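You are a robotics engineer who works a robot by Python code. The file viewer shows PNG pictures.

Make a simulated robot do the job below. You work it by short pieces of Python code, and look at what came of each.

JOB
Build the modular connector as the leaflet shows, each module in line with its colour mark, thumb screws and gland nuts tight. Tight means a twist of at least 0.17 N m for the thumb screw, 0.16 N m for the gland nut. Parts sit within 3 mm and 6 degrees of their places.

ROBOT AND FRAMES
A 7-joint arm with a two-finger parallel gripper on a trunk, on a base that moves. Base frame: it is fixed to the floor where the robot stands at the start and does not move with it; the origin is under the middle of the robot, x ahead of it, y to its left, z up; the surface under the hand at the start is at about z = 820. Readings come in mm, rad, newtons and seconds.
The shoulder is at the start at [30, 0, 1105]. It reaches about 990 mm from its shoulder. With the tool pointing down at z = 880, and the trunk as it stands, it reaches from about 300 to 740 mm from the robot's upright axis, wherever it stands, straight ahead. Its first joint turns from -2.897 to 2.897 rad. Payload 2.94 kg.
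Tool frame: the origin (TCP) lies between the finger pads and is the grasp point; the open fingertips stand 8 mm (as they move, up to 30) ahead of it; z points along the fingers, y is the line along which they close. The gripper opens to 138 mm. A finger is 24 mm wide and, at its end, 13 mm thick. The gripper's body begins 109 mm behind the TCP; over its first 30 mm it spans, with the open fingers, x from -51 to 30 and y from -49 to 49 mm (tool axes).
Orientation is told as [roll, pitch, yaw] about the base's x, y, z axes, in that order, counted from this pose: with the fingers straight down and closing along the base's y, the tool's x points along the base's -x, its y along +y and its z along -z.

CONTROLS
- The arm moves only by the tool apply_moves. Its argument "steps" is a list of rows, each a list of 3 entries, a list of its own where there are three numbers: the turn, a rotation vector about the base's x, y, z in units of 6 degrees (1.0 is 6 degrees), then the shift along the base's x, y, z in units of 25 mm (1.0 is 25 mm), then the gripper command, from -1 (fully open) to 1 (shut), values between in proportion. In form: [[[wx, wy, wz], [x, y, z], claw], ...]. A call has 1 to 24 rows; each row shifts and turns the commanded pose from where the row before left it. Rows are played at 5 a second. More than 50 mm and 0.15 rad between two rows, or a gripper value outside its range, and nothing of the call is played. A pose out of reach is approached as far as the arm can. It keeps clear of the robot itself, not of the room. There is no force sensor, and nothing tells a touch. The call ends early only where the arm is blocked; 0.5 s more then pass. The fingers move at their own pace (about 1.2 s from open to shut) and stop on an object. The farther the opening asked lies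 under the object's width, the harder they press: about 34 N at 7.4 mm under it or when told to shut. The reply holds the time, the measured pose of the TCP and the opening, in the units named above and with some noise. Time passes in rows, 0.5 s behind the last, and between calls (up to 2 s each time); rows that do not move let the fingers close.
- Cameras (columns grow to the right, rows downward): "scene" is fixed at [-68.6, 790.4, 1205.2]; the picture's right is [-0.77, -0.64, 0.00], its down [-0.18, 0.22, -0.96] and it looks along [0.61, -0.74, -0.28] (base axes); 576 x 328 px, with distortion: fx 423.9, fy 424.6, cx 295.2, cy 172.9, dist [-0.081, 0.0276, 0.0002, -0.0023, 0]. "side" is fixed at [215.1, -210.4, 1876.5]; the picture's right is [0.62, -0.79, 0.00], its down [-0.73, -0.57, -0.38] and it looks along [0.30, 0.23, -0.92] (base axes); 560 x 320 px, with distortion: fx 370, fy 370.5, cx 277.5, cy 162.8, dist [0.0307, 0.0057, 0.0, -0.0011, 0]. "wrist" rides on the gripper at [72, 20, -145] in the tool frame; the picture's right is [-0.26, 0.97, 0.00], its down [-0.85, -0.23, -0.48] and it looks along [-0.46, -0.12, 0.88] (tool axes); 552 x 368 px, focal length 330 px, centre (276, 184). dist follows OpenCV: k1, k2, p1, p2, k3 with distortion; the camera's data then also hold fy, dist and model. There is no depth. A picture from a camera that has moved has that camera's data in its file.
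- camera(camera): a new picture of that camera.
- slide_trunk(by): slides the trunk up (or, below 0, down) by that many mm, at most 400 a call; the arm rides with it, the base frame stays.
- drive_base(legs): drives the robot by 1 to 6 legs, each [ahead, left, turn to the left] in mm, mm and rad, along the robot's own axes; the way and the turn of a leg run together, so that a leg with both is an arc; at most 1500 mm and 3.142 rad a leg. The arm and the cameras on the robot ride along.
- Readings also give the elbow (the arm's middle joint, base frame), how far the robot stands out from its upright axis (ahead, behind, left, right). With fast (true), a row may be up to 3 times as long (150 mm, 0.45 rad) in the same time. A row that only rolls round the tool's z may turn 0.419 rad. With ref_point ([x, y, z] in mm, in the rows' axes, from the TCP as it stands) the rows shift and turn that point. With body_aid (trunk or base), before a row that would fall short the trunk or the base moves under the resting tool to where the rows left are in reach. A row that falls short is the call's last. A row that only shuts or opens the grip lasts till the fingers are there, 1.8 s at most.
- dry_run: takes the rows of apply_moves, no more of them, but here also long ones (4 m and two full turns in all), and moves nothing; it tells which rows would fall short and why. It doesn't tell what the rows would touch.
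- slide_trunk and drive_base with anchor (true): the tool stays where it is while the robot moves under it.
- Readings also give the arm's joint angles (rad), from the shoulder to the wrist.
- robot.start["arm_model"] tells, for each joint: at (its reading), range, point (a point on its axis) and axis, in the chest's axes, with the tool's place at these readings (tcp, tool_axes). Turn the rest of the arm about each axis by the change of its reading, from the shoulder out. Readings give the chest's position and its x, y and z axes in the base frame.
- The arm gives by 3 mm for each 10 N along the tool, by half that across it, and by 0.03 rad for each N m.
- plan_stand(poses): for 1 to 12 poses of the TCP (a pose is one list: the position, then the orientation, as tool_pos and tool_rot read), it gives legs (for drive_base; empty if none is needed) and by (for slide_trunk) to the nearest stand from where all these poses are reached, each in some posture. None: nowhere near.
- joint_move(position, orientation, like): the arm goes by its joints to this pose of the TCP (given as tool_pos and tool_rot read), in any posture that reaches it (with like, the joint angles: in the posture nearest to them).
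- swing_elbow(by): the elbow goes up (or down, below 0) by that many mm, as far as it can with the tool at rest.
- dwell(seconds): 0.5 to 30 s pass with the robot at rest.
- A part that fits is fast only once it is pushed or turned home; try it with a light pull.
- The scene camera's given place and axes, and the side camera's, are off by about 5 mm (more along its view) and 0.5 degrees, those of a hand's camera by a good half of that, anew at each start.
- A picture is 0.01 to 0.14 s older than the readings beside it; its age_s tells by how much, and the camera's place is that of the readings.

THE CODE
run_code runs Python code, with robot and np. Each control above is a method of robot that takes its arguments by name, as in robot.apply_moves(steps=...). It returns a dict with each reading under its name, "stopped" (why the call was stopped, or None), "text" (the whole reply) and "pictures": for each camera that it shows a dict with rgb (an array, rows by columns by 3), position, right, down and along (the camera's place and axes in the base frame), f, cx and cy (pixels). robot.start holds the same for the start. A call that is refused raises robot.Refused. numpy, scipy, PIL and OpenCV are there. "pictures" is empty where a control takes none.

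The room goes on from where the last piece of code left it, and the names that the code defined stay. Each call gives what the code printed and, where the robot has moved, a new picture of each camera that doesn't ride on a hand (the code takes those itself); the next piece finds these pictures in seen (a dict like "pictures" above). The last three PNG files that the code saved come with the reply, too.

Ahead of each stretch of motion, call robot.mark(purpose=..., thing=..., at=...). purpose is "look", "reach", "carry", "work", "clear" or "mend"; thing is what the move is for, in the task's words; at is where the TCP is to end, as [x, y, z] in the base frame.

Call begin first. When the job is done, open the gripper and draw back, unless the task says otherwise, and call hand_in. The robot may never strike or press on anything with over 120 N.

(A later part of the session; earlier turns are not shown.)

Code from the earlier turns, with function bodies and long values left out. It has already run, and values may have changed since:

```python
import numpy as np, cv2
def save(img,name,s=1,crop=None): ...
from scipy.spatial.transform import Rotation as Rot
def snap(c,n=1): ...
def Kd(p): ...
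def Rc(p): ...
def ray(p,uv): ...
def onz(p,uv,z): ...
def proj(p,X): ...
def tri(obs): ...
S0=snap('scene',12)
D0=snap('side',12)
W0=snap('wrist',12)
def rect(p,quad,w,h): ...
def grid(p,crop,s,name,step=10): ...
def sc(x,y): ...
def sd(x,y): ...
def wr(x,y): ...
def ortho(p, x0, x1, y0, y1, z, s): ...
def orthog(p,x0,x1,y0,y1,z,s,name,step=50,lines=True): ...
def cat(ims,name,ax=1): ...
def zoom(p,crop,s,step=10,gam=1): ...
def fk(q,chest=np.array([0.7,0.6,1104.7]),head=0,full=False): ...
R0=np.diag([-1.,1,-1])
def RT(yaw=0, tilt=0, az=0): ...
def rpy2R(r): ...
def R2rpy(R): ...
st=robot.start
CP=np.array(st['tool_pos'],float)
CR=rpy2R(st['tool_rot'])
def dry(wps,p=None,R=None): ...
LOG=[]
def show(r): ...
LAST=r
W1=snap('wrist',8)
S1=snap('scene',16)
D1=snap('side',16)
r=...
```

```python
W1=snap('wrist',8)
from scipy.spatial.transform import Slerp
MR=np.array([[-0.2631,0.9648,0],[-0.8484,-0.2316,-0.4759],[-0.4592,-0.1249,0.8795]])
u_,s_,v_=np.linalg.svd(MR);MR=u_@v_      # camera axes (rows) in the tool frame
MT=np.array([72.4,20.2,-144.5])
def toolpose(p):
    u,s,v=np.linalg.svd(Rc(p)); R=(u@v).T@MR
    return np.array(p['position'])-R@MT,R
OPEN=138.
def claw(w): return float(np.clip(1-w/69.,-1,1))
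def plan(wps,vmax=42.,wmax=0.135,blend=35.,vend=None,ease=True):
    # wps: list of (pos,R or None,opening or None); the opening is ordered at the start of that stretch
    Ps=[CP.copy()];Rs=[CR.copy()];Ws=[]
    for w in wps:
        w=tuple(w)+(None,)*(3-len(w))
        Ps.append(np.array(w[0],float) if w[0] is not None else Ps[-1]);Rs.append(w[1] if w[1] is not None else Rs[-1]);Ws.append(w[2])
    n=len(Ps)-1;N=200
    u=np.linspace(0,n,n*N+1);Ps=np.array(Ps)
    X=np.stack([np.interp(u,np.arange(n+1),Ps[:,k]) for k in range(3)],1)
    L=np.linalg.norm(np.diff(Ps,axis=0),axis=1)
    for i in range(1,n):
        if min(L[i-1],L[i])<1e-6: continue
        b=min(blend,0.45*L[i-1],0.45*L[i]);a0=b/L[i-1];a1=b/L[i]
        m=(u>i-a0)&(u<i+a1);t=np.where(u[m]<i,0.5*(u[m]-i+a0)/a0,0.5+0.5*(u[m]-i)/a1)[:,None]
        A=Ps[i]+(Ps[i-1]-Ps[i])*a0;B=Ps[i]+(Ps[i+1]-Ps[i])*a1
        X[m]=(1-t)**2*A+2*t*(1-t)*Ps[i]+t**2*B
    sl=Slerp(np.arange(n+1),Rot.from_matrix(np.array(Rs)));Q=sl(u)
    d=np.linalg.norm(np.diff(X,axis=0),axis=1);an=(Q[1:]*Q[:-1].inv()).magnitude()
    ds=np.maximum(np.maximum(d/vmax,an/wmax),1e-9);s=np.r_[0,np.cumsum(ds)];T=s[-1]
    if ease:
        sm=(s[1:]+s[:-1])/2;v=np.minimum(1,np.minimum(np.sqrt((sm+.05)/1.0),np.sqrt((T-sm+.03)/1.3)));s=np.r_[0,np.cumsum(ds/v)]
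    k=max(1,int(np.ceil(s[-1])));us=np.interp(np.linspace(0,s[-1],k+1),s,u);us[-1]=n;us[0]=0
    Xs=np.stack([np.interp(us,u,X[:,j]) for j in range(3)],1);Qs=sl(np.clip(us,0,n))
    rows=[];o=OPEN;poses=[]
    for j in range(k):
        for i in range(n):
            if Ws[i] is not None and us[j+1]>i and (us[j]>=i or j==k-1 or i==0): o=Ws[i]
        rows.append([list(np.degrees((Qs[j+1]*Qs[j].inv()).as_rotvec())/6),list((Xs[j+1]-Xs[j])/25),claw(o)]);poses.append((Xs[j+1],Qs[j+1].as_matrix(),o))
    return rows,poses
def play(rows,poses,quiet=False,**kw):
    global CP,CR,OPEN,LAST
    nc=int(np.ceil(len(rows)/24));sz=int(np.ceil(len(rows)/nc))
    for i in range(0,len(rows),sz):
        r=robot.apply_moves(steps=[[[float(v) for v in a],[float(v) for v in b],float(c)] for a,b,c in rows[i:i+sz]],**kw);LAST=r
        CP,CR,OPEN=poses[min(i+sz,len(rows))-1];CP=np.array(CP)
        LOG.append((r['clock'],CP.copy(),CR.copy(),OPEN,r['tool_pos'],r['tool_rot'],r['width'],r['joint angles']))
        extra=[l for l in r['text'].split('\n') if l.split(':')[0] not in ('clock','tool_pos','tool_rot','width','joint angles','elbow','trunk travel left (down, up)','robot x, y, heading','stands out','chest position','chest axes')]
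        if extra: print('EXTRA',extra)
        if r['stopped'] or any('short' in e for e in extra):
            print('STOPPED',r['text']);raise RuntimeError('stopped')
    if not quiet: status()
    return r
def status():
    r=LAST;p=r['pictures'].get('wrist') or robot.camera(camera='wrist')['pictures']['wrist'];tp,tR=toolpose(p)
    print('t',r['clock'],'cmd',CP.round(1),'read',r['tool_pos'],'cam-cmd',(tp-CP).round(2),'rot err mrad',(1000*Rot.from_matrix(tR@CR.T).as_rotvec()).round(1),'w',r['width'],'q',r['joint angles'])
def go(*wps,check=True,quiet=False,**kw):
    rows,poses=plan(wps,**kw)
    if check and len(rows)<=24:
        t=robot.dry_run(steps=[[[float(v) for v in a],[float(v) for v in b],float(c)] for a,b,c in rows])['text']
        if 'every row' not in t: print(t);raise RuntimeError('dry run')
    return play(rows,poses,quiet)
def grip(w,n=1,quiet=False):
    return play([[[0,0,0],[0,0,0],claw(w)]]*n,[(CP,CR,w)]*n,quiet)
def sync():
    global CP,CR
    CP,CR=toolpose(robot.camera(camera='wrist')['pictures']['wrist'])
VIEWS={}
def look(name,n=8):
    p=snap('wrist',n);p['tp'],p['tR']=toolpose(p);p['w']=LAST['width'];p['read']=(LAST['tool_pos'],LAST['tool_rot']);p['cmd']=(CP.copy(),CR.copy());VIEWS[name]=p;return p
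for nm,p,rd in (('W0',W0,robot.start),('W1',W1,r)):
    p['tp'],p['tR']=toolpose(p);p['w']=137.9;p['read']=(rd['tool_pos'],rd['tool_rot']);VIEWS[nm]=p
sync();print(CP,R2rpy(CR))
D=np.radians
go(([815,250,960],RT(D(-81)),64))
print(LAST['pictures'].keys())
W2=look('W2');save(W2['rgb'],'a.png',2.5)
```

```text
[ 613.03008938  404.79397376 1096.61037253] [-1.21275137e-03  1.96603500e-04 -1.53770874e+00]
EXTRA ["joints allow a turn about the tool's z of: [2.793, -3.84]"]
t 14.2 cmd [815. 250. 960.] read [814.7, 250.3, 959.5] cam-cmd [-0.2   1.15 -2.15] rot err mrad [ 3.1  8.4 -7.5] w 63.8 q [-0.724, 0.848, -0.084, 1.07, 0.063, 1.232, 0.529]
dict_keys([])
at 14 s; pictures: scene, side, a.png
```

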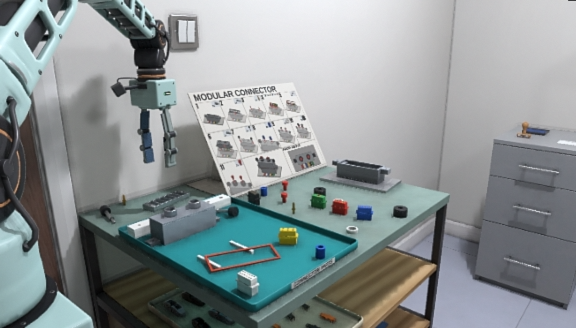

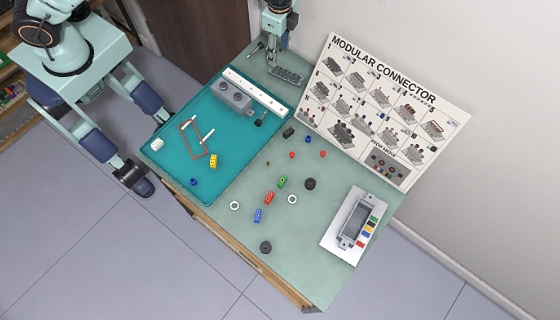

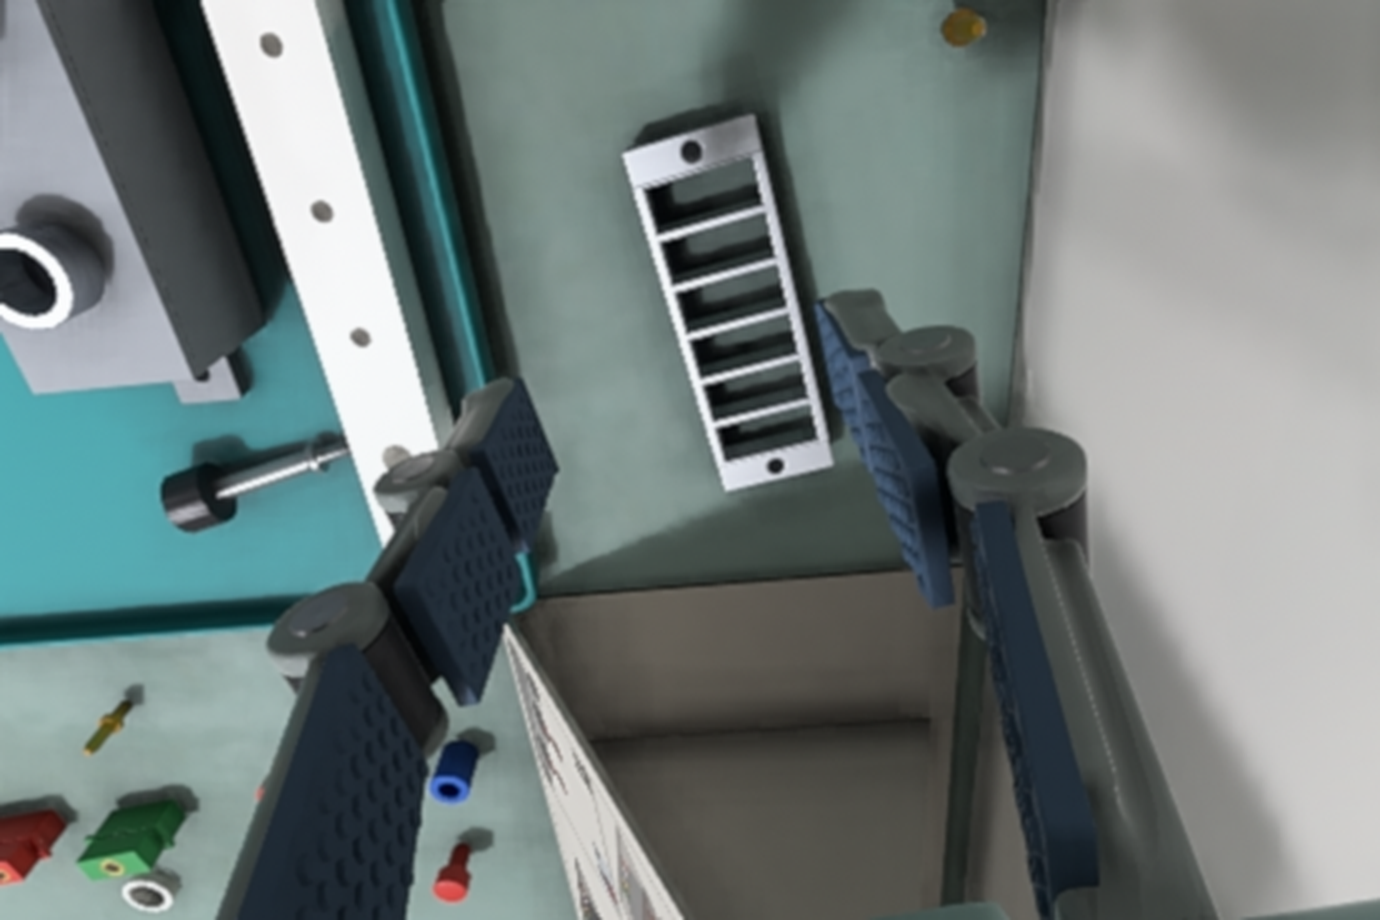

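```python
print(LAST['text'])
def gray(p): return np.asarray(p['rgb'],float)@np.array([.3,.5,.2])
def blob(p,uv,r,sign=-1,ch=None):
    g=gray(p) if ch is None else np.asarray(p['rgb'],float)@np.array(ch,float)
    uv=np.array(uv,float);S=6
    for it in range(4):
        n=int(r*S);xs=uv[0]+np.arange(-n,n+1)/S;ys=uv[1]+np.arange(-n,n+1)/S
        X,Y=np.meshgrid(xs,ys);v=sign*cv2.remap(g.astype(np.float32),X.astype(np.float32),Y.astype(np.float32),cv2.INTER_CUBIC)
        rr=np.hypot(X-uv[0],Y-uv[1]);bg=np.median(v[(rr>.85*r)&(rr<=r)]);pk=np.percentile(v[rr<.7*r],92)
        w=np.clip((v-(bg+.3*(pk-bg)))/(.4*(pk-bg)+1e-6),0,1)*(rr<r)
        if w.sum()<1e-6: break
        uv=np.array([(w*X).sum(),(w*Y).sum()])/w.sum()
    return uv
def z25(x,y): return np.array([x/2.5-.5,y/2.5-.5])
VIEWS['S']=S1;VIEWS['D']=D1
OBS=[]  # (view, point, uv)
def add(v,name,uv,r=None,sign=-1,ch=None):
    uv=np.array(uv,float)
    if r: uv=blob(VIEWS[v],uv,r,sign,ch)
    OBS[:]=[o for o in OBS if not(o[0]==v and o[1]==name)];OBS.append((v,name,uv));return uv
for i,(a,b,c) in enumerate(zip([(884,536),(820,548),(762,559),(712,568),(657,577),(606,586)],[(901,198),(911,302),(919,385),(925,452),(932,521),(938,580)],[(398,213),(443,245),(486,275),(522,301),(565,331),(605,359)])):
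    add('W0','h%d'%i,wr(*a),3.2 if i<4 else 4.5);add('W1','h%d'%i,z25(*b),4.5 if i<4 else 5.5);add('D','h%d'%i,sd(*c),2.2 if i<4 else 2.8)
for i,a in zip((1,2,3),[(271,45),(322,211),(360,337)]): add('W2','h%d'%i,z25(*a),7.5)
add('W2','fA',z25(691,152),6.5);add('W2','fB',z25(775,466),5)
add('W0','fA',(310+(1153-684)/6-.5,290+(582-404)/6-.5),2.5);add('W0','fB',(310+(797-684)/6-.5,290+(685-404)/6-.5),2.5)
add('W1','earL',z25(755,203),4.5);add('W0','earR',wr(684,497),3);add('D','earR',sd(482,369),2)
add('W0','seal2',wr(451,591),3,ch=(0,0,1));add('W1','seal2',z25(916,733),3.5,ch=(0,0,1));add('W2','seal2',z25(450,789),4.5,ch=(0,0,1))
add('W0','grn',wr(340,449),2.2,ch=(1,0,0));add('W1','grn',z25(683,809),2.2,ch=(1,0,0));add('W2','grn',z25(112,867),2.8,ch=(1,0,0))
add('W0','nut1',wr(102,232),5.5);add('W1','nut1',z25(481,899),3);add('W0','nut2',wr(288,506),4);add('W1','nut2',z25(770,847),3.5)
add('W0','seal1',wr(568,133),5,ch=(0,0,1))
def montage(items,name,s=8,h=12,ncol=8):
    t=[]
    for v,n,uv in items:
        p=VIEWS[v];M=np.array([[s,0,(h-uv[0])*s],[0,s,(h-uv[1])*s]],float)
        im=np.clip(cv2.warpAffine(np.asarray(p['rgb'],np.float32),M,(2*h*s,2*h*s),flags=cv2.INTER_CUBIC),0,255).astype(np.uint8).copy()
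        cv2.drawMarker(im,(h*s,h*s),(255,0,255),0,10,1);cv2.putText(im,v+' '+n,(3,14),0,.5,(255,255,0),1);t.append(im)
    cat([cat(t[i:i+ncol],None) for i in range(0,len(t),ncol)],name,0)
montage(OBS,'a.png')
for n in sorted(set(o[1] for o in OBS)):
    o=[(VIEWS[v],uv) for v,m,uv in OBS if m==n and v[0]=='W']
    if len(o)>1: X,e=tri(o);print(n,X.round(1),e)
```

```text
clock: 14.2
tool_pos: [814.7, 250.3, 959.5]
tool_rot: [-0.006, 0.005, -1.421]
width: 63.8
joint angles: [-0.724, 0.848, -0.084, 1.07, 0.063, 1.232, 0.529]
elbow: [604.5, 514.7, 1316.9]
joints allow a turn about the tool's z of: [2.793, -3.84]
trunk travel left (down, up): [-325.0, 129.0]
robot x, y, heading: [402.5, 761.0, -1.538]
stands out: [574.0, 283.0, 452.0, 283.0]
chest position: [402.1, 758.6, 1104.5]
chest axes: [[0.0312, -0.9995, -0.0002], [0.9995, 0.0312, -0.0001], [0.0001, -0.0002, 1.0]]
fA [819.5 287.  834.9] [array([1.1, 3.5]), array([ 1.3, -0.6])]
fB [837.7 173.7 834.3] [array([1.1, 2.6]), array([ 1. , -1.1])]
grn [512.9   6.3 854.5] [array([ 1.5, -1. ]), array([-0.5,  0.9]), array([1.4, 0.7])]
h0 [710.3 380.1 843.5] [array([ 0.8, -1. ]), array([1.2, 1.2])]
h1 [707.5 330.6 846.5] [array([ 2.1, -0.7]), array([-0.1,  1.3]), array([2.8, 2.7])]
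h2 [706.6 285.1 846.2] [array([ 1.9, -0.8]), array([-0.3,  1.2]), array([2.5, 2.2])]
h3 [705.8 244.6 846. ] [array([ 1.7, -0.9]), array([-0.3,  1.1]), array([2.2, 1.7])]
h4 [707.3 197.1 842.9] [array([ 0.5, -0.9]), array([0.8, 0.9])]
h5 [706.4 154.6 843.1] [array([ 0.4, -0.9]), array([0.7, 0.8])]
nut1 [331.5 -77.5 841.7] [array([ 0.8, -1. ]), array([0.5, 0.7])]
nut2 [562.6 -66.  840.2] [array([ 0.5, -0.8]), array([0.4, 0.7])]
seal2 [678.5  28.9 843.8] [array([ 1.1, -0.9]), array([-0.5,  1. ]), array([1.4, 0.7])]
at 14 s; pictures: a.png
```

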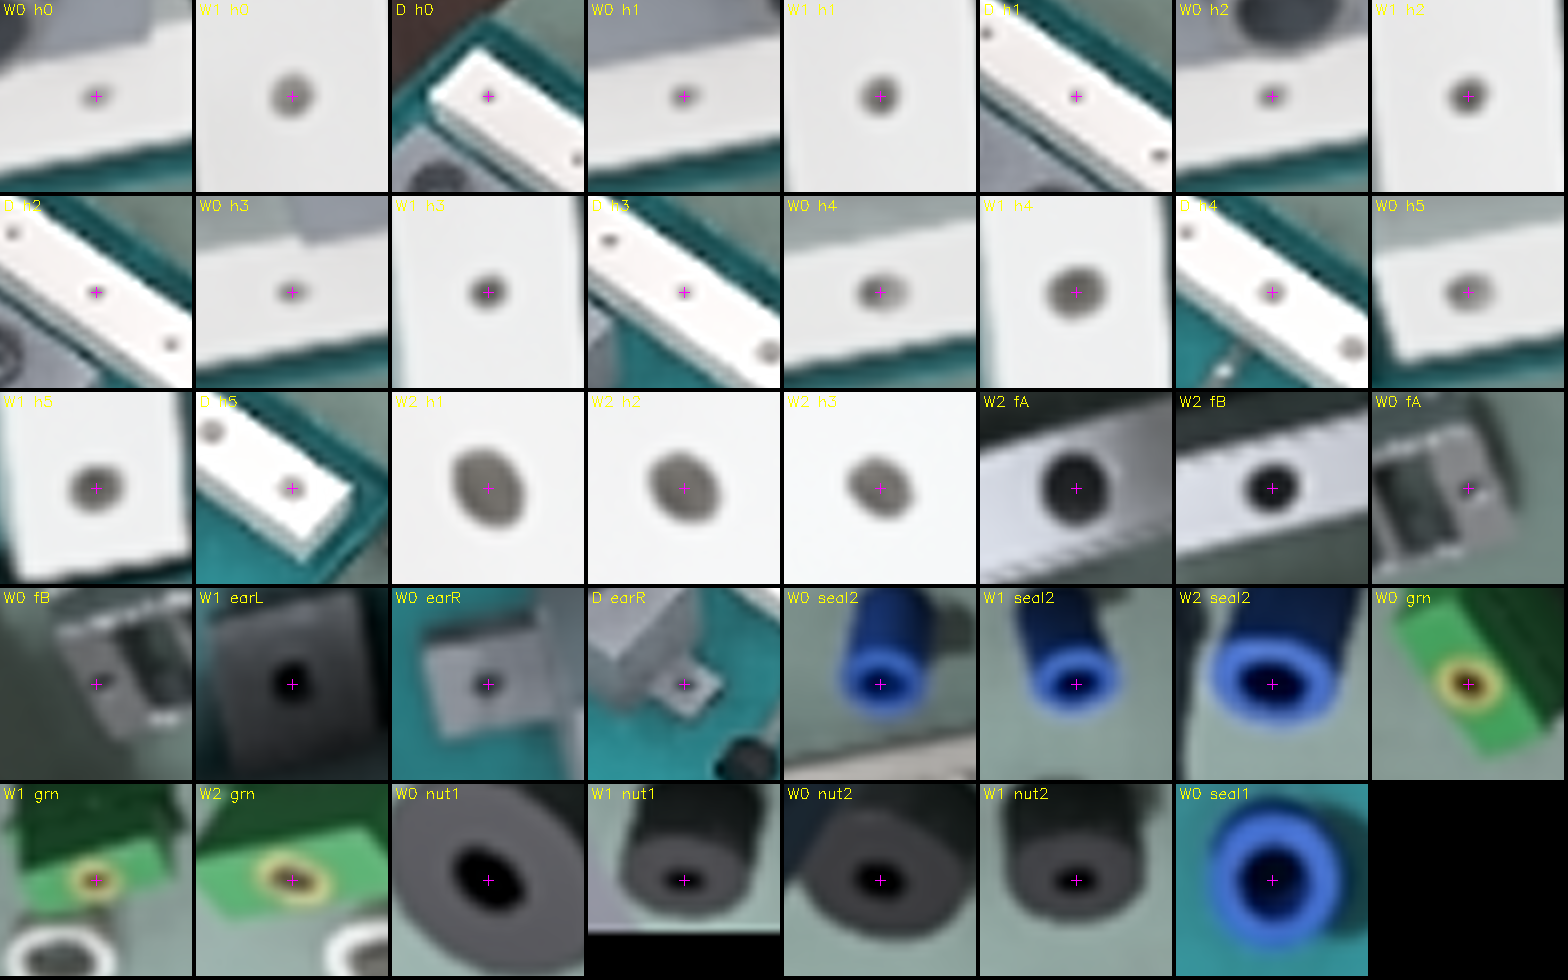

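```python
from scipy.optimize import least_squares
CAL={'m':np.zeros(6),'S':np.zeros(6),'D':np.zeros(6),'v':{}}
def cam(v,cal=None,own=True):
    # corrected camera of a view (name or dict)
    cal=cal or CAL; p=VIEWS[v] if isinstance(v,str) else v; q=dict(p)
    if 'tp' in p:
        d=cal['v'].get(v,np.zeros(6)) if (isinstance(v,str) and own) else np.zeros(6)
        tp=p['tp']+d[:3];tR=Rot.from_rotvec(d[3:]/1000).as_matrix()@p['tR'];m=cal['m']
        A=tR@Rot.from_rotvec(m[3:]/1000).as_matrix()@MR.T;q['position']=tp+tR@(MT+m[:3]);q['tp']=tp;q['tR']=tR
    else:
        d=cal['S' if p['f']>400 else 'D'];A=Rot.from_rotvec(d[3:]/1000).as_matrix()@Rc(p).T;q['position']=p['position']+d[:3]
    q['right'],q['down'],q['along']=A.T;return q
PTS={}
def BA(sp=.6,sr=1.5,extra=None,verbose=True,sig=.25):
    names=[n for n in sorted(set(o[1] for o in OBS)) if sum(o[1]==n for o in OBS)>1]
    ob=[o for o in OBS if o[1] in names];vs=sorted(set(o[0] for o in ob if 'tp' in VIEWS[o[0]]))
    X0=[tri([(cam(v),uv) for v,m,uv in ob if m==n])[0] for n in names]
    x0=np.r_[CAL['m'],CAL['S'],CAL['D'],np.ravel([CAL['v'].get(v,np.zeros(6)) for v in vs]),np.ravel(X0)]
    allv=sorted(set(o[0] for o in ob));idx={v:[names.index(o[1]) for o in ob if o[0]==v] for v in allv};uvs={v:np.array([o[2] for o in ob if o[0]==v]) for v in allv}
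    def un(x): return {'m':x[:6],'S':x[6:12],'D':x[12:18],'v':{v:x[18+6*i:24+6*i] for i,v in enumerate(vs)}},x[18+6*len(vs):].reshape(-1,3)
    def f(x):
        c,X=un(x);r=[((proj(cam(v,c),X[idx[v]])-uvs[v])/sig).ravel() for v in allv]
        r+=[c['m']/[3,3,3,5,5,5],c['S']/[6,6,6,9,9,9],c['D']/[6,6,6,9,9,9]]+[c['v'][v]/[sp,sp,sp,sr,sr,sr] for v in vs]
        if extra: r.append(extra(c,dict(zip(names,X))))
        return np.concatenate(r)
    s=least_squares(f,x0,loss='soft_l1',f_scale=2.);c,X=un(s.x);CAL['m'],CAL['S'],CAL['D']=c['m'],c['S'],c['D'];CAL['v'].update(c['v']);PTS.update(dict(zip(names,X)))
    sd_=np.sqrt(np.diag(np.linalg.inv(s.jac.T@s.jac)))
    print('mount',c['m'].round(2),'+-',sd_[:6].round(2),'cost',round(s.cost,1),'n',len(ob))
    if verbose:
        print('S',c['S'].round(1),'D',c['D'].round(1))
        for v in allv: print(v,'rms',np.sqrt(np.mean((proj(cam(v),X[idx[v]])-uvs[v])**2)).round(2),c['v'].get(v,np.zeros(0)).round(2))
        print({n:list(x.round(1)) for n,x in zip(names,X)})
np.set_printoptions(suppress=True,legacy='1.25',linewidth=160)
BA()
for v in ('W0','W1','W2'):
    p=VIEWS[v];print(v,(np.array(p['read'][0])-p['tp']).round(2),(1000*Rot.from_matrix(rpy2R(p['read'][1])@p['tR'].T).as_rotvec()).round(1))
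cat([zoom(W2,(165,135,240,290),7),zoom(W2,(315,105,400,255),7)],'a.png')
```

```text
mount [-3.5   1.78  0.53 -0.34  0.26 -0.55] +- [1.48 1.21 2.92 2.58 2.11 2.78] cost 2.8 n 37
S [-0.  0.  0. -0. -0. -0.] D [ 0.1 -1.7  2.2  2.3 -3.  -3.8]
D rms 0.04 []
W0 rms 0.06 [ 0.03  0.1  -0.08 -0.03  0.3   0.6 ]
W1 rms 0.03 [-0.14 -0.13  0.02 -0.19  0.35 -0.34]
W2 rms 0.05 [ 0.11  0.05  0.04  0.05 -0.34 -0.24]
{'earR': [642.2, 234.3, 835.7], 'fA': [821.5, 286.7, 835.8], 'fB': [839.5, 174.8, 836.1], 'grn': [516.5, 6.7, 855.3], 'h0': [710.1, 379.4, 847.5], 'h1': [709.4, 329.3, 847.5], 'h2': [708.6, 284.1, 847.4], 'h3': [707.9, 243.9, 847.4], 'h4': [707.3, 198.7, 847.1], 'h5': [706.5, 156.8, 847.3], 'nut1': [335.7, -74.7, 844.3], 'nut2': [564.8, -62.2, 843.5], 'seal2': [681.2, 29.9, 845.5]}
W0 [ 0.79 -1.13  0.5 ] [-0.2 -0.9 -1. ]
W1 [ 0.57 -1.69 -0.01] [-0.1 -2.2 -1.3]
W2 [-0.1  -0.85  1.65] [ 0.9 -1.7  0.2]
at 14 s; pictures: a.png
```

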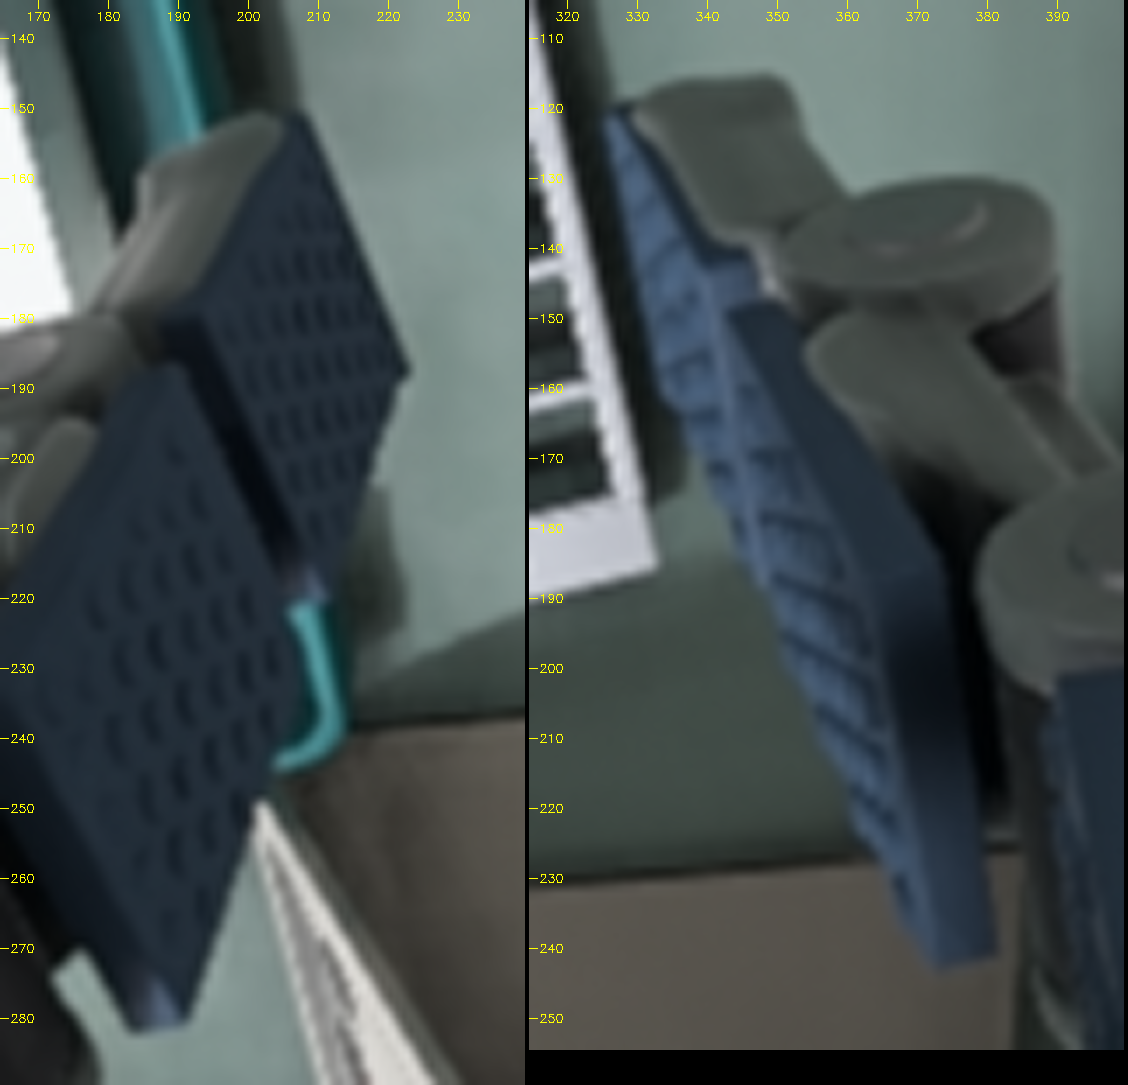

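```python
cat([zoom(W1,(110,175,165,235),10),zoom(W1,(405,100,465,170),10)],'a.png')
def toolcam(cal=None):
    p={'f':329.6,'cx':276.,'cy':184.,'tp':np.zeros(3),'tR':np.eye(3)};return cam(p,cal)
def ony(p,uv,y,k=1):
    v=ray(p,uv);o=np.array(p['position']);return o+v*(y-o[k])/v[k]
tc=toolcam()
for uv,y in (((207.3,150.6),-31.9),((223,188.3),-31.9),((325.5,120.3),31.9),((333.5,161.5),31.9)): print(ony(tc,uv,y).round(1))
```

```text
[ 12.1 -31.9  21.5]
[-12.7 -31.9  22.5]
[17.9 31.9  4. ]
[-5.4 31.9  7.8]
at 14 s; pictures: a.png
```

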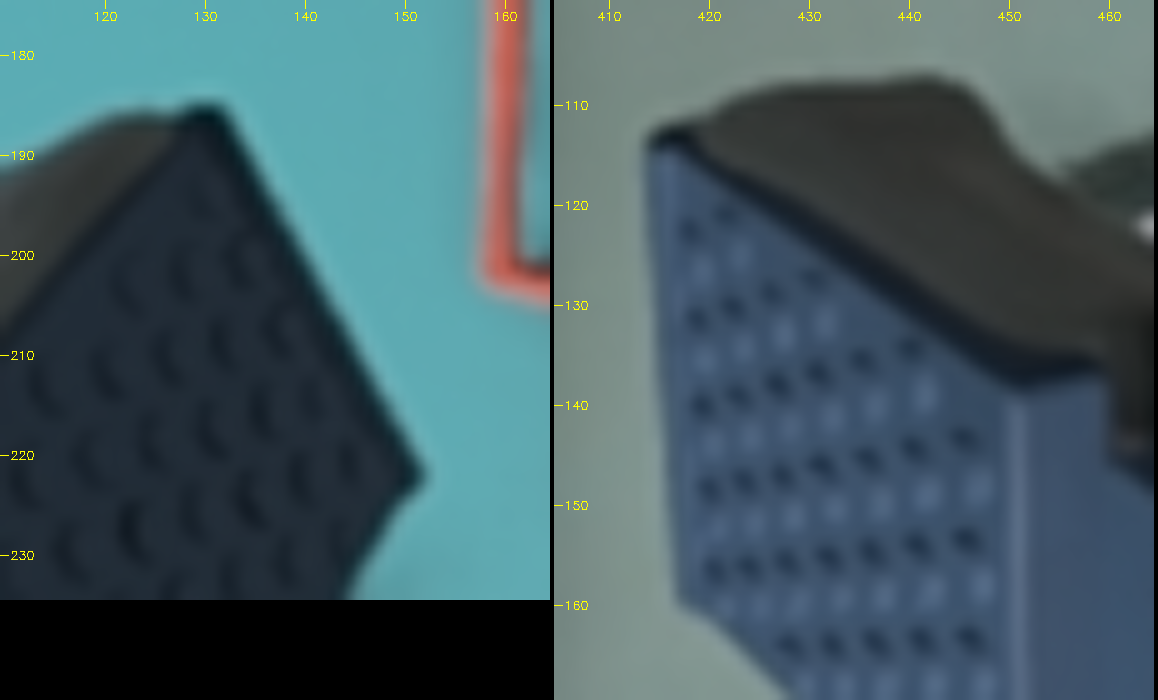

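```python
TIPS={137.9:[(132.0,185.3),(152.3,222.2),(413.7,113.3),(417.0,160.2)],63.8:[(207.6,150.6),(223.2,188.3),(325.4,120.3),(333.3,161.5)]}
def tipfit(c,ret=False):
    tc=toolcam(c);r=[];out={}
    for w,uv in TIPS.items():
        def mdl(x): return np.array([[x[1],-w/2-x[2],x[0]],[-x[1],-w/2-x[2],x[0]],[x[1],w/2+x[2],x[0]],[-x[1],w/2+x[2],x[0]]])
        def g(x): return np.r_[((proj(tc,mdl(x))-uv)/.5).ravel(),(x[1]-12)/.3,x[2]/.3]
        x=np.array([20,12,0.])
        for it in range(4):
            g0=g(x);J=np.stack([(g(x+1e-3*e)-g0)/1e-3 for e in np.eye(3)],1);x=x-np.linalg.lstsq(J,g0,rcond=None)[0]
        r.append(g(x));out[w]=(x.round(2),(g(x)[:8]*.5).round(1))
        if w>137: r.append([(x[0]-8)/1.5])
    return out if ret else np.concatenate(r)
BA(sp=.4,sr=.8,extra=lambda c,X:tipfit(c));print(tipfit(CAL,True))
cat([zoom(W2,(240,35,345,205),6)],'a.png')
```

```text
mount [-3.74  0.52  6.95 -1.75  0.33 -1.33] +- [0.38 0.32 1.66 1.66 1.37 1.14] cost 11.0 n 37
S [ 0. -0.  0. -0.  0.  0.] D [ 0.3 -0.8  0.4  0.4 -1.1 -4.3]
D rms 0.04 []
W0 rms 0.07 [-0.13  0.23 -0.11  0.11  0.3   0.5 ]
W1 rms 0.05 [-0.09 -0.37  0.01 -0.15  0.1  -0.29]
W2 rms 0.05 [ 0.22  0.12  0.1  -0.06 -0.09 -0.07]
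{'earR': [641.5, 234.0, 830.1], 'fA': [820.7, 286.5, 830.0], 'fB': [838.8, 174.7, 830.1], 'grn': [516.5, 6.6, 849.0], 'h0': [709.5, 379.0, 841.7], 'h1': [708.8, 328.9, 841.6], 'h2': [708.0, 283.8, 841.5], 'h3': [707.5, 243.6, 841.4], 'h4': [706.9, 198.5, 841.0], 'h5': [706.1, 156.5, 841.1], 'nut1': [335.9, -74.9, 837.7], 'nut2': [564.7, -62.2, 837.2], 'seal2': [680.9, 29.9, 839.3]}
{137.9: (array([ 6.78, 11.77,  0.09]), array([-0.6, -0.4, -0.3,  0.3, -0.5,  0.2, -0.3, -0.2])), 63.8: (array([27.01, 12.04,  0.11]), array([ 0.8,  0. ,  0.2,  0.1,  0.1, -0. ,  0.7,  0. ]))}
at 14 s; pictures: a.png
```

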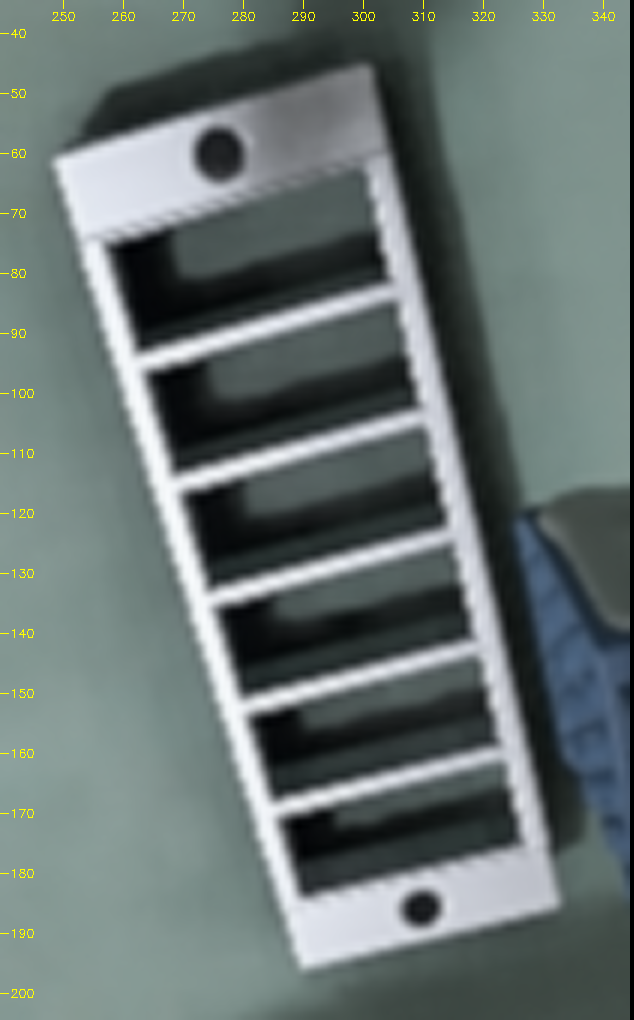

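```python
c2=cam('W2');zf=830.05
C=np.array([onz(c2,uv,zf) for uv in [(248.2,60.8),(301.5,44.8),(333,185.5),(290,196.2)]]);print(C.round(1),np.linalg.norm(C-np.roll(C,1,0),axis=1).round(1))
fA,fB=PTS['fA'],PTS['fB'];print('holes',np.linalg.norm(fA-fB),(fA+fB)/2,C.mean(0),np.degrees(np.arctan2(*(fB-fA)[[1,0]])))
def draw(p,crop,s,lines=(),pts=(),step=10,gam=1,col=(255,0,255)):
    im=zoom(p,crop,s,step,gam);o=np.array([max(int(crop[0]),0),max(int(crop[1]),0)])
    for L in lines:
        uv=(proj(p,L)-o+.5)*s-.5;cv2.polylines(im,[np.round(uv*16).astype(np.int32)],False,col,1,cv2.LINE_AA,4)
    for X in pts:
        uv=(proj(p,X)[0]-o+.5)*s-.5;cv2.drawMarker(im,tuple(int(round(v)) for v in uv),(0,255,255),0,9,1)
    return im
def rectl(c,ang,L,W,z):
    e=np.array([np.cos(ang),np.sin(ang),0]);f=np.array([-e[1],e[0],0]);c=np.array([c[0],c[1],z])
    return np.array([c+a*e*L/2+b*f*W/2 for a,b in ((1,1),(1,-1),(-1,-1),(-1,1),(1,1))])
def circ(c,r,z=None,n=40):
    t=np.linspace(0,2*np.pi,n+1);return np.stack([c[0]+r*np.cos(t),c[1]+r*np.sin(t),np.full(n+1,c[2] if z is None else z)],1)
fc=(fA+fB)/2;fa=np.arctan2(*(fB-fA)[[1,0]])
L=[rectl(fc,fa,125,40,zf),rectl(fc,fa,125,40,zf-14)]
cat([draw(cam('W0'),(315,295,400,350),10,L),draw(c2,(240,35,345,205),4,L)],'a.png')
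cat([zoom(S1,(328,153,395,188),14),zoom(D1,(352,188,385,215),18)],'b.png')
```

```text
[[799.4 288.5 830. ]
 [840.6 295.1 830. ]
 [859.9 172.9 830. ]
 [819.7 166.  830. ]] [124.2  41.8 123.7  40.8]
holes 113.25085355962231 [829.72451676 230.60615964 830.04806683] [829.9143677  230.62780961 830.05      ] -80.82241388036495
at 14 s; pictures: a.png, b.png
```

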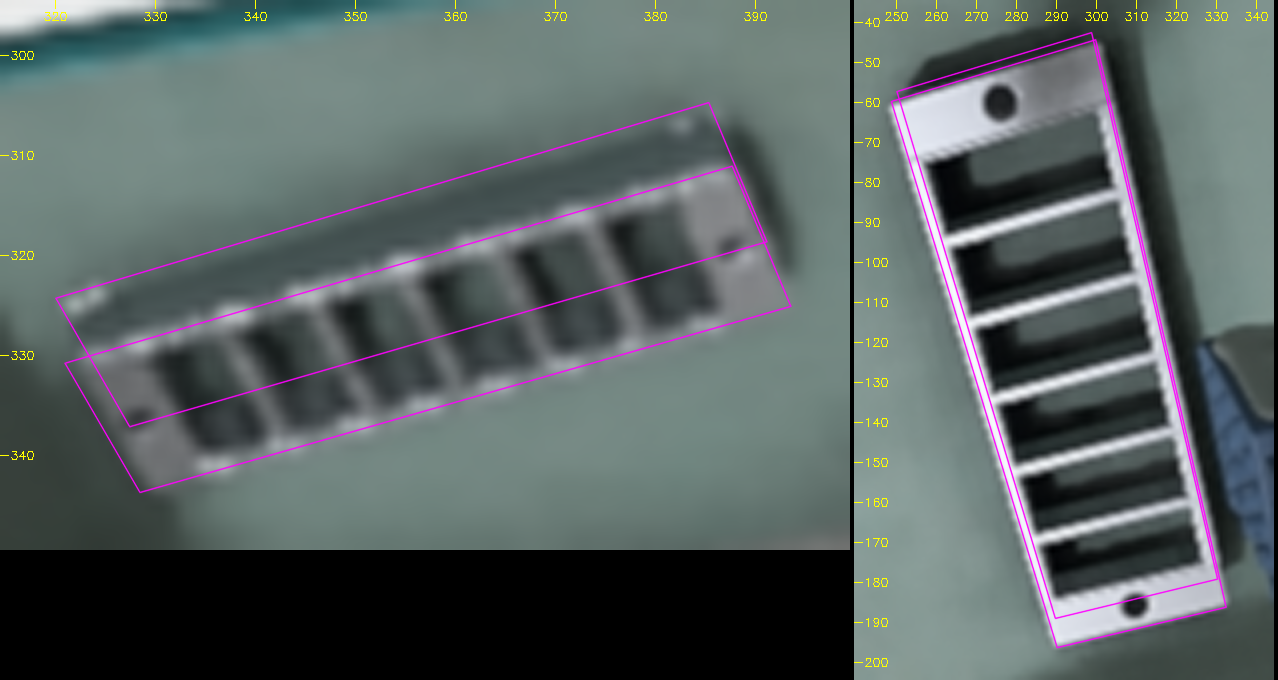

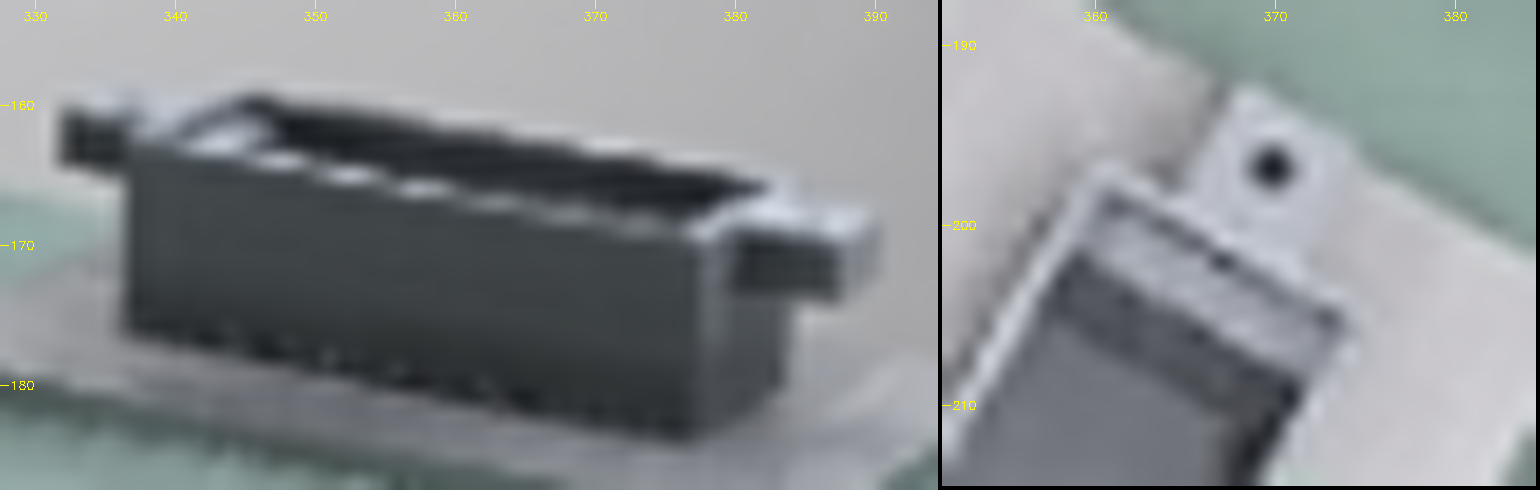

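```python
def now():
    return toolpose(robot.camera(camera='wrist')['pictures']['wrist'])
def aim(p,R,g=1.):
    # command that makes up for the present gap between commanded and measured pose
    tp,tR=now();return np.array(p,float)+g*(CP-tp),Rot.from_rotvec(g*Rot.from_matrix(CR@tR.T).as_rotvec()).as_matrix()@R
def err(p,R):
    tp,tR=now();print('   off by',(tp-np.array(p)).round(2),(1000*Rot.from_matrix(tR@R.T).as_rotvec()).round(1))
def tipz(w): return 29-78+np.sqrt(78**2-(w/2-14.5)**2)
Rf=RT(fa);T=np.array([fc[0],fc[1],852.])
go(aim(T+[0,0,18],Rf));err(T+[0,0,18],Rf)
W3=look('W3');c3=cam('W3')
cat([draw(c3,(0,0,552,368),2.5,[rectl(fc,fa,124,41,zf)],[fA,fB],50)],'a.png')
```

```text
EXTRA ["joints allow a turn about the tool's z of: [2.793, -3.84]"]
t 15.5 cmd [829.9 229.5 872.2] read [833.0, 229.7, 871.5] cam-cmd [ 1.45  0.27 -1.39] rot err mrad [ 1.5  1.3 -0.2] w 63.8 q [-0.707, 1.03, -0.068, 0.981, 0.068, 1.127, 0.506]
   off by [ 1.65 -0.89  0.77] [-1.6 -7.   7.3]
at 16 s; pictures: scene, side, a.png
```

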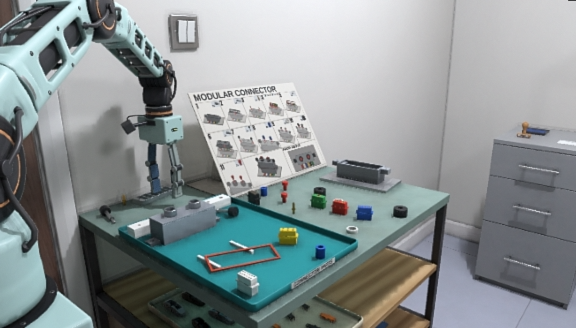

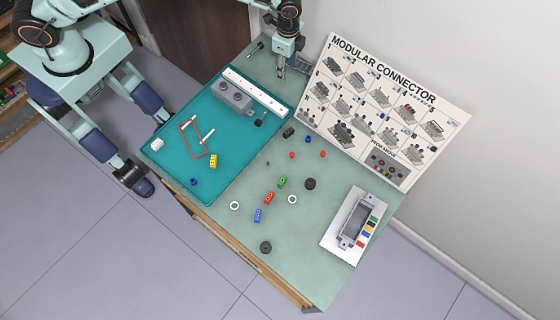

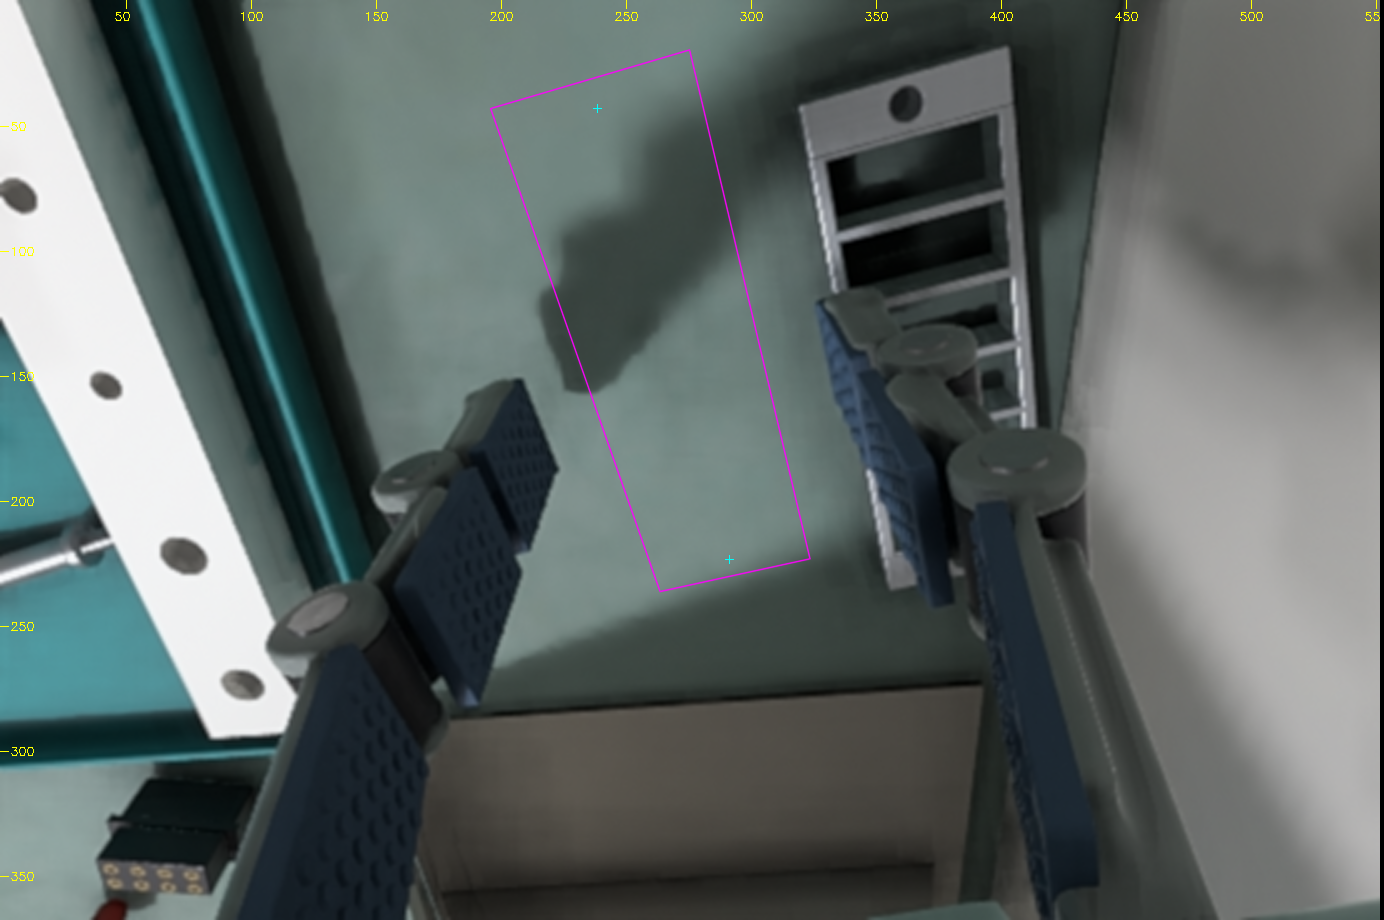

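```python
S2=snap('scene',8);D2=snap('side',8)
cat([cat([zoom(D1,(235,25,330,110),6),zoom(D2,(235,25,330,110),6)],None),cat([zoom(S1,(90,165,215,235),5),zoom(S2,(90,165,215,235),5)],None)],'a.png',0)
cat([draw(c3,(0,0,552,368),2,[],[PTS['h%d'%i] for i in range(6)],50)],'b.png')
d=np.abs(gray(D2)-gray(D1));save(np.clip(d*4,0,255),'c.png',2.5)
print(LAST['text'])
```

```text
clock: 15.5
tool_pos: [833.0, 229.7, 871.5]
tool_rot: [0.004, 0.0, -1.402]
width: 63.8
joint angles: [-0.707, 1.03, -0.068, 0.981, 0.068, 1.127, 0.506]
elbow: [619.9, 488.8, 1260.6]
joints allow a turn about the tool's z of: [2.793, -3.84]
trunk travel left (down, up): [-325.0, 129.0]
robot x, y, heading: [402.5, 761.0, -1.538]
stands out: [596.0, 283.0, 467.0, 283.0]
chest position: [402.0, 758.7, 1104.5]
chest axes: [[0.0312, -0.9995, 0.0], [0.9995, 0.0312, 0.0001], [-0.0001, 0.0, 1.0]]
at 16 s; pictures: a.png, b.png, c.png
```

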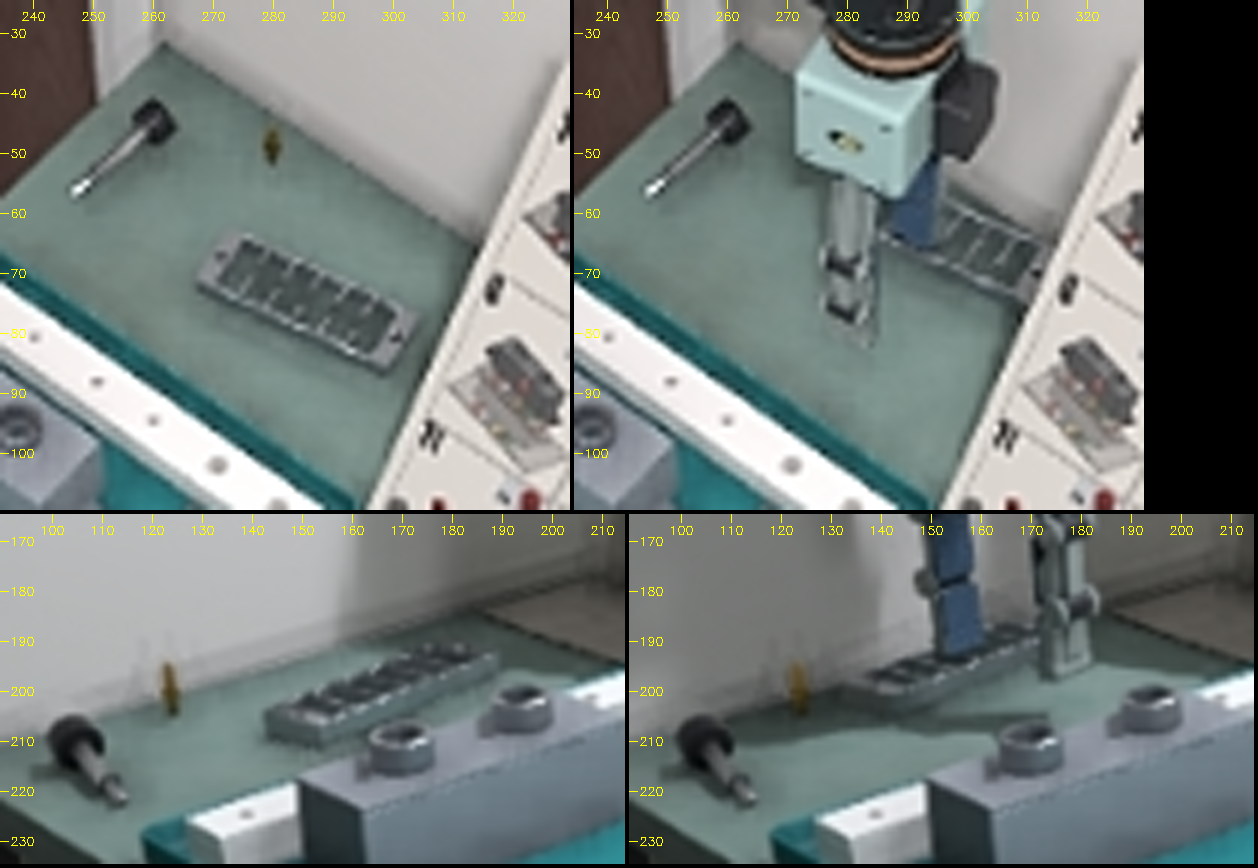

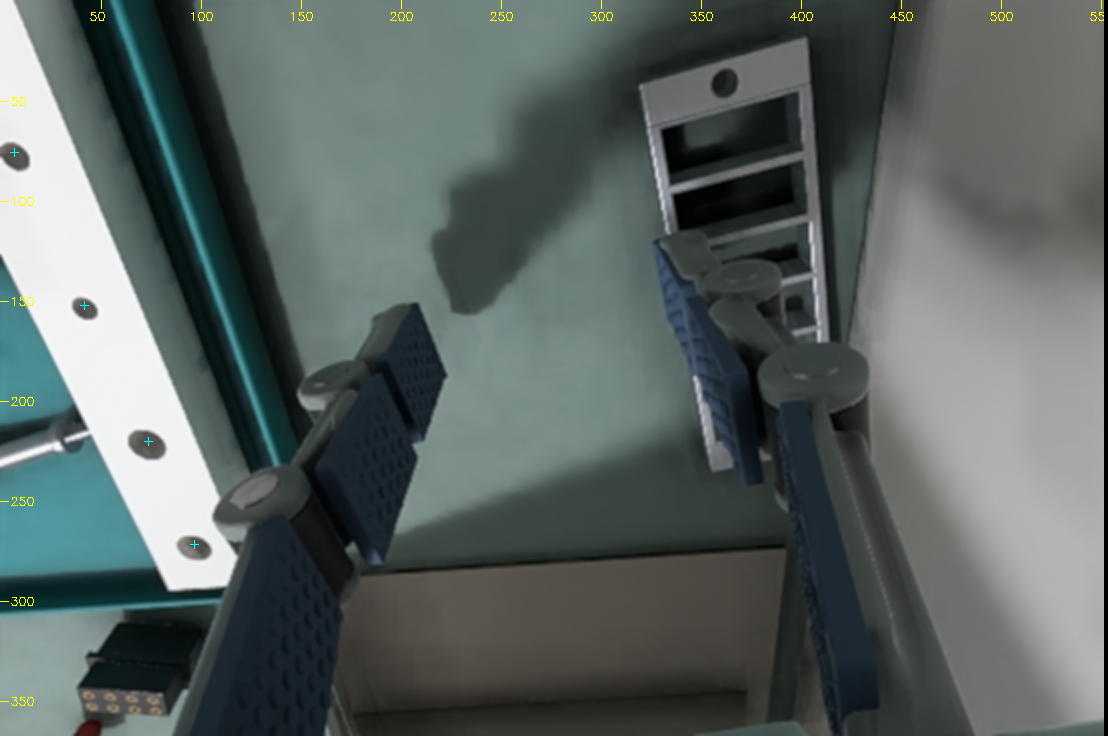

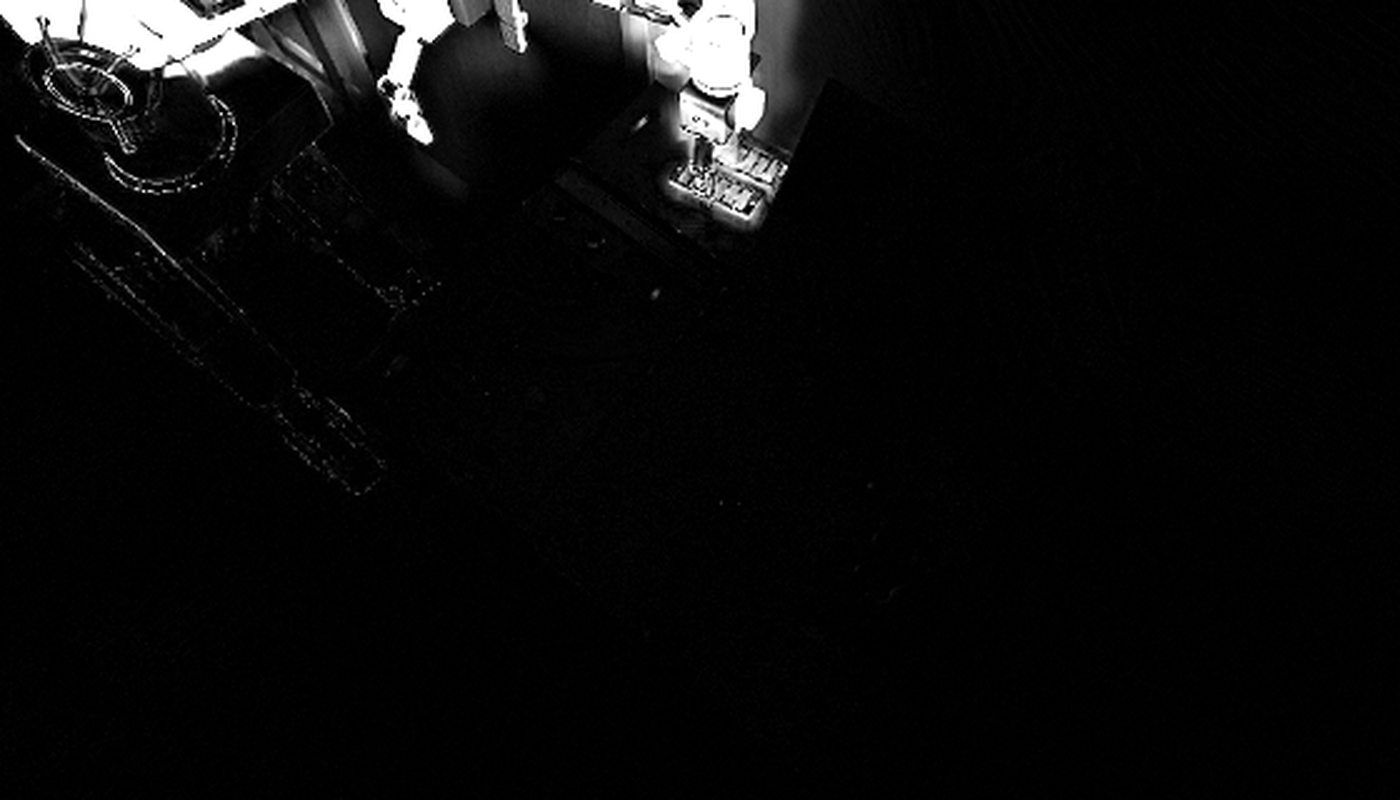

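```python
W3b=look('W3b');print(W3b['tp']-W3['tp'])
for i,uv in zip((2,3,4,5),[(7,78),(42,154),(73,222),(97,274)]):
    if i>2: add('W3b','h%d'%i,uv,10)
BA(sp=.4,sr=.8,extra=lambda c,X:tipfit(c))
c3=cam('W3b');zf=PTS['fA'][2]
h=blob(W3b,(362,41),10);print('hole',onz(c3,h,zf))
cat([zoom(W3b,(305,5,460,250),5,gam=.7)],'a.png')
for uv in [(447,0),(436,100),(424,170)]: print('edge',onz(c3,uv,816))
for uv in [(1048/2.5,0),(1010/2.5,420/2.5)]: print('edge W2',onz(cam('W2'),uv,816))
orthog(c3,780,980,130,330,zf,5,'b.png',10)
```

```text
[0. 0. 0.]
mount [-3.59  0.58  6.91 -1.71 -0.47 -0.77] +- [0.38 0.3  1.67 1.6  1.25 1.09] cost 12.4 n 40
S [ 0.  0. -0. -0.  0.  0.] D [ 0.3 -0.8  0.3  0.5 -1.2 -4.6]
D rms 0.04 []
W0 rms 0.08 [-0.14  0.18 -0.08 -0.05  0.38  0.65]
W1 rms 0.06 [ 0.   -0.48  0.05 -0.16 -0.08 -0.39]
W2 rms 0.05 [ 0.17 -0.14  0.23 -0.2  -0.03 -0.02]
W3b rms 0.03 [-0.03  0.43 -0.19  0.07 -0.09 -0.19]
{'earR': [641.6, 233.8, 830.5], 'fA': [820.7, 286.2, 830.5], 'fB': [838.7, 174.5, 830.7], 'grn': [516.4, 6.5, 849.5], 'h0': [709.6, 378.8, 842.1], 'h1': [708.9, 328.6, 842.0], 'h2': [708.1, 283.5, 841.9], 'h3': [707.5, 243.4, 841.8], 'h4': [706.7, 198.3, 841.7], 'h5': [706.2, 156.2, 841.6], 'nut1': [335.9, -74.6, 838.4], 'nut2': [564.5, -62.2, 837.8], 'seal2': [680.8, 29.7, 839.8]}
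hole [881.96142819 281.67647632 830.51482665]
edge [928.37087279 295.28535675 816.        ]
edge [929.55528645 243.82275867 816.        ]
edge [927.81309396 198.21510493 816.        ]
edge W2 [930.23385382 313.90945151 816.        ]
edge W2 [928.28174893 175.75566357 816.        ]
at 16 s; pictures: a.png, b.png
```

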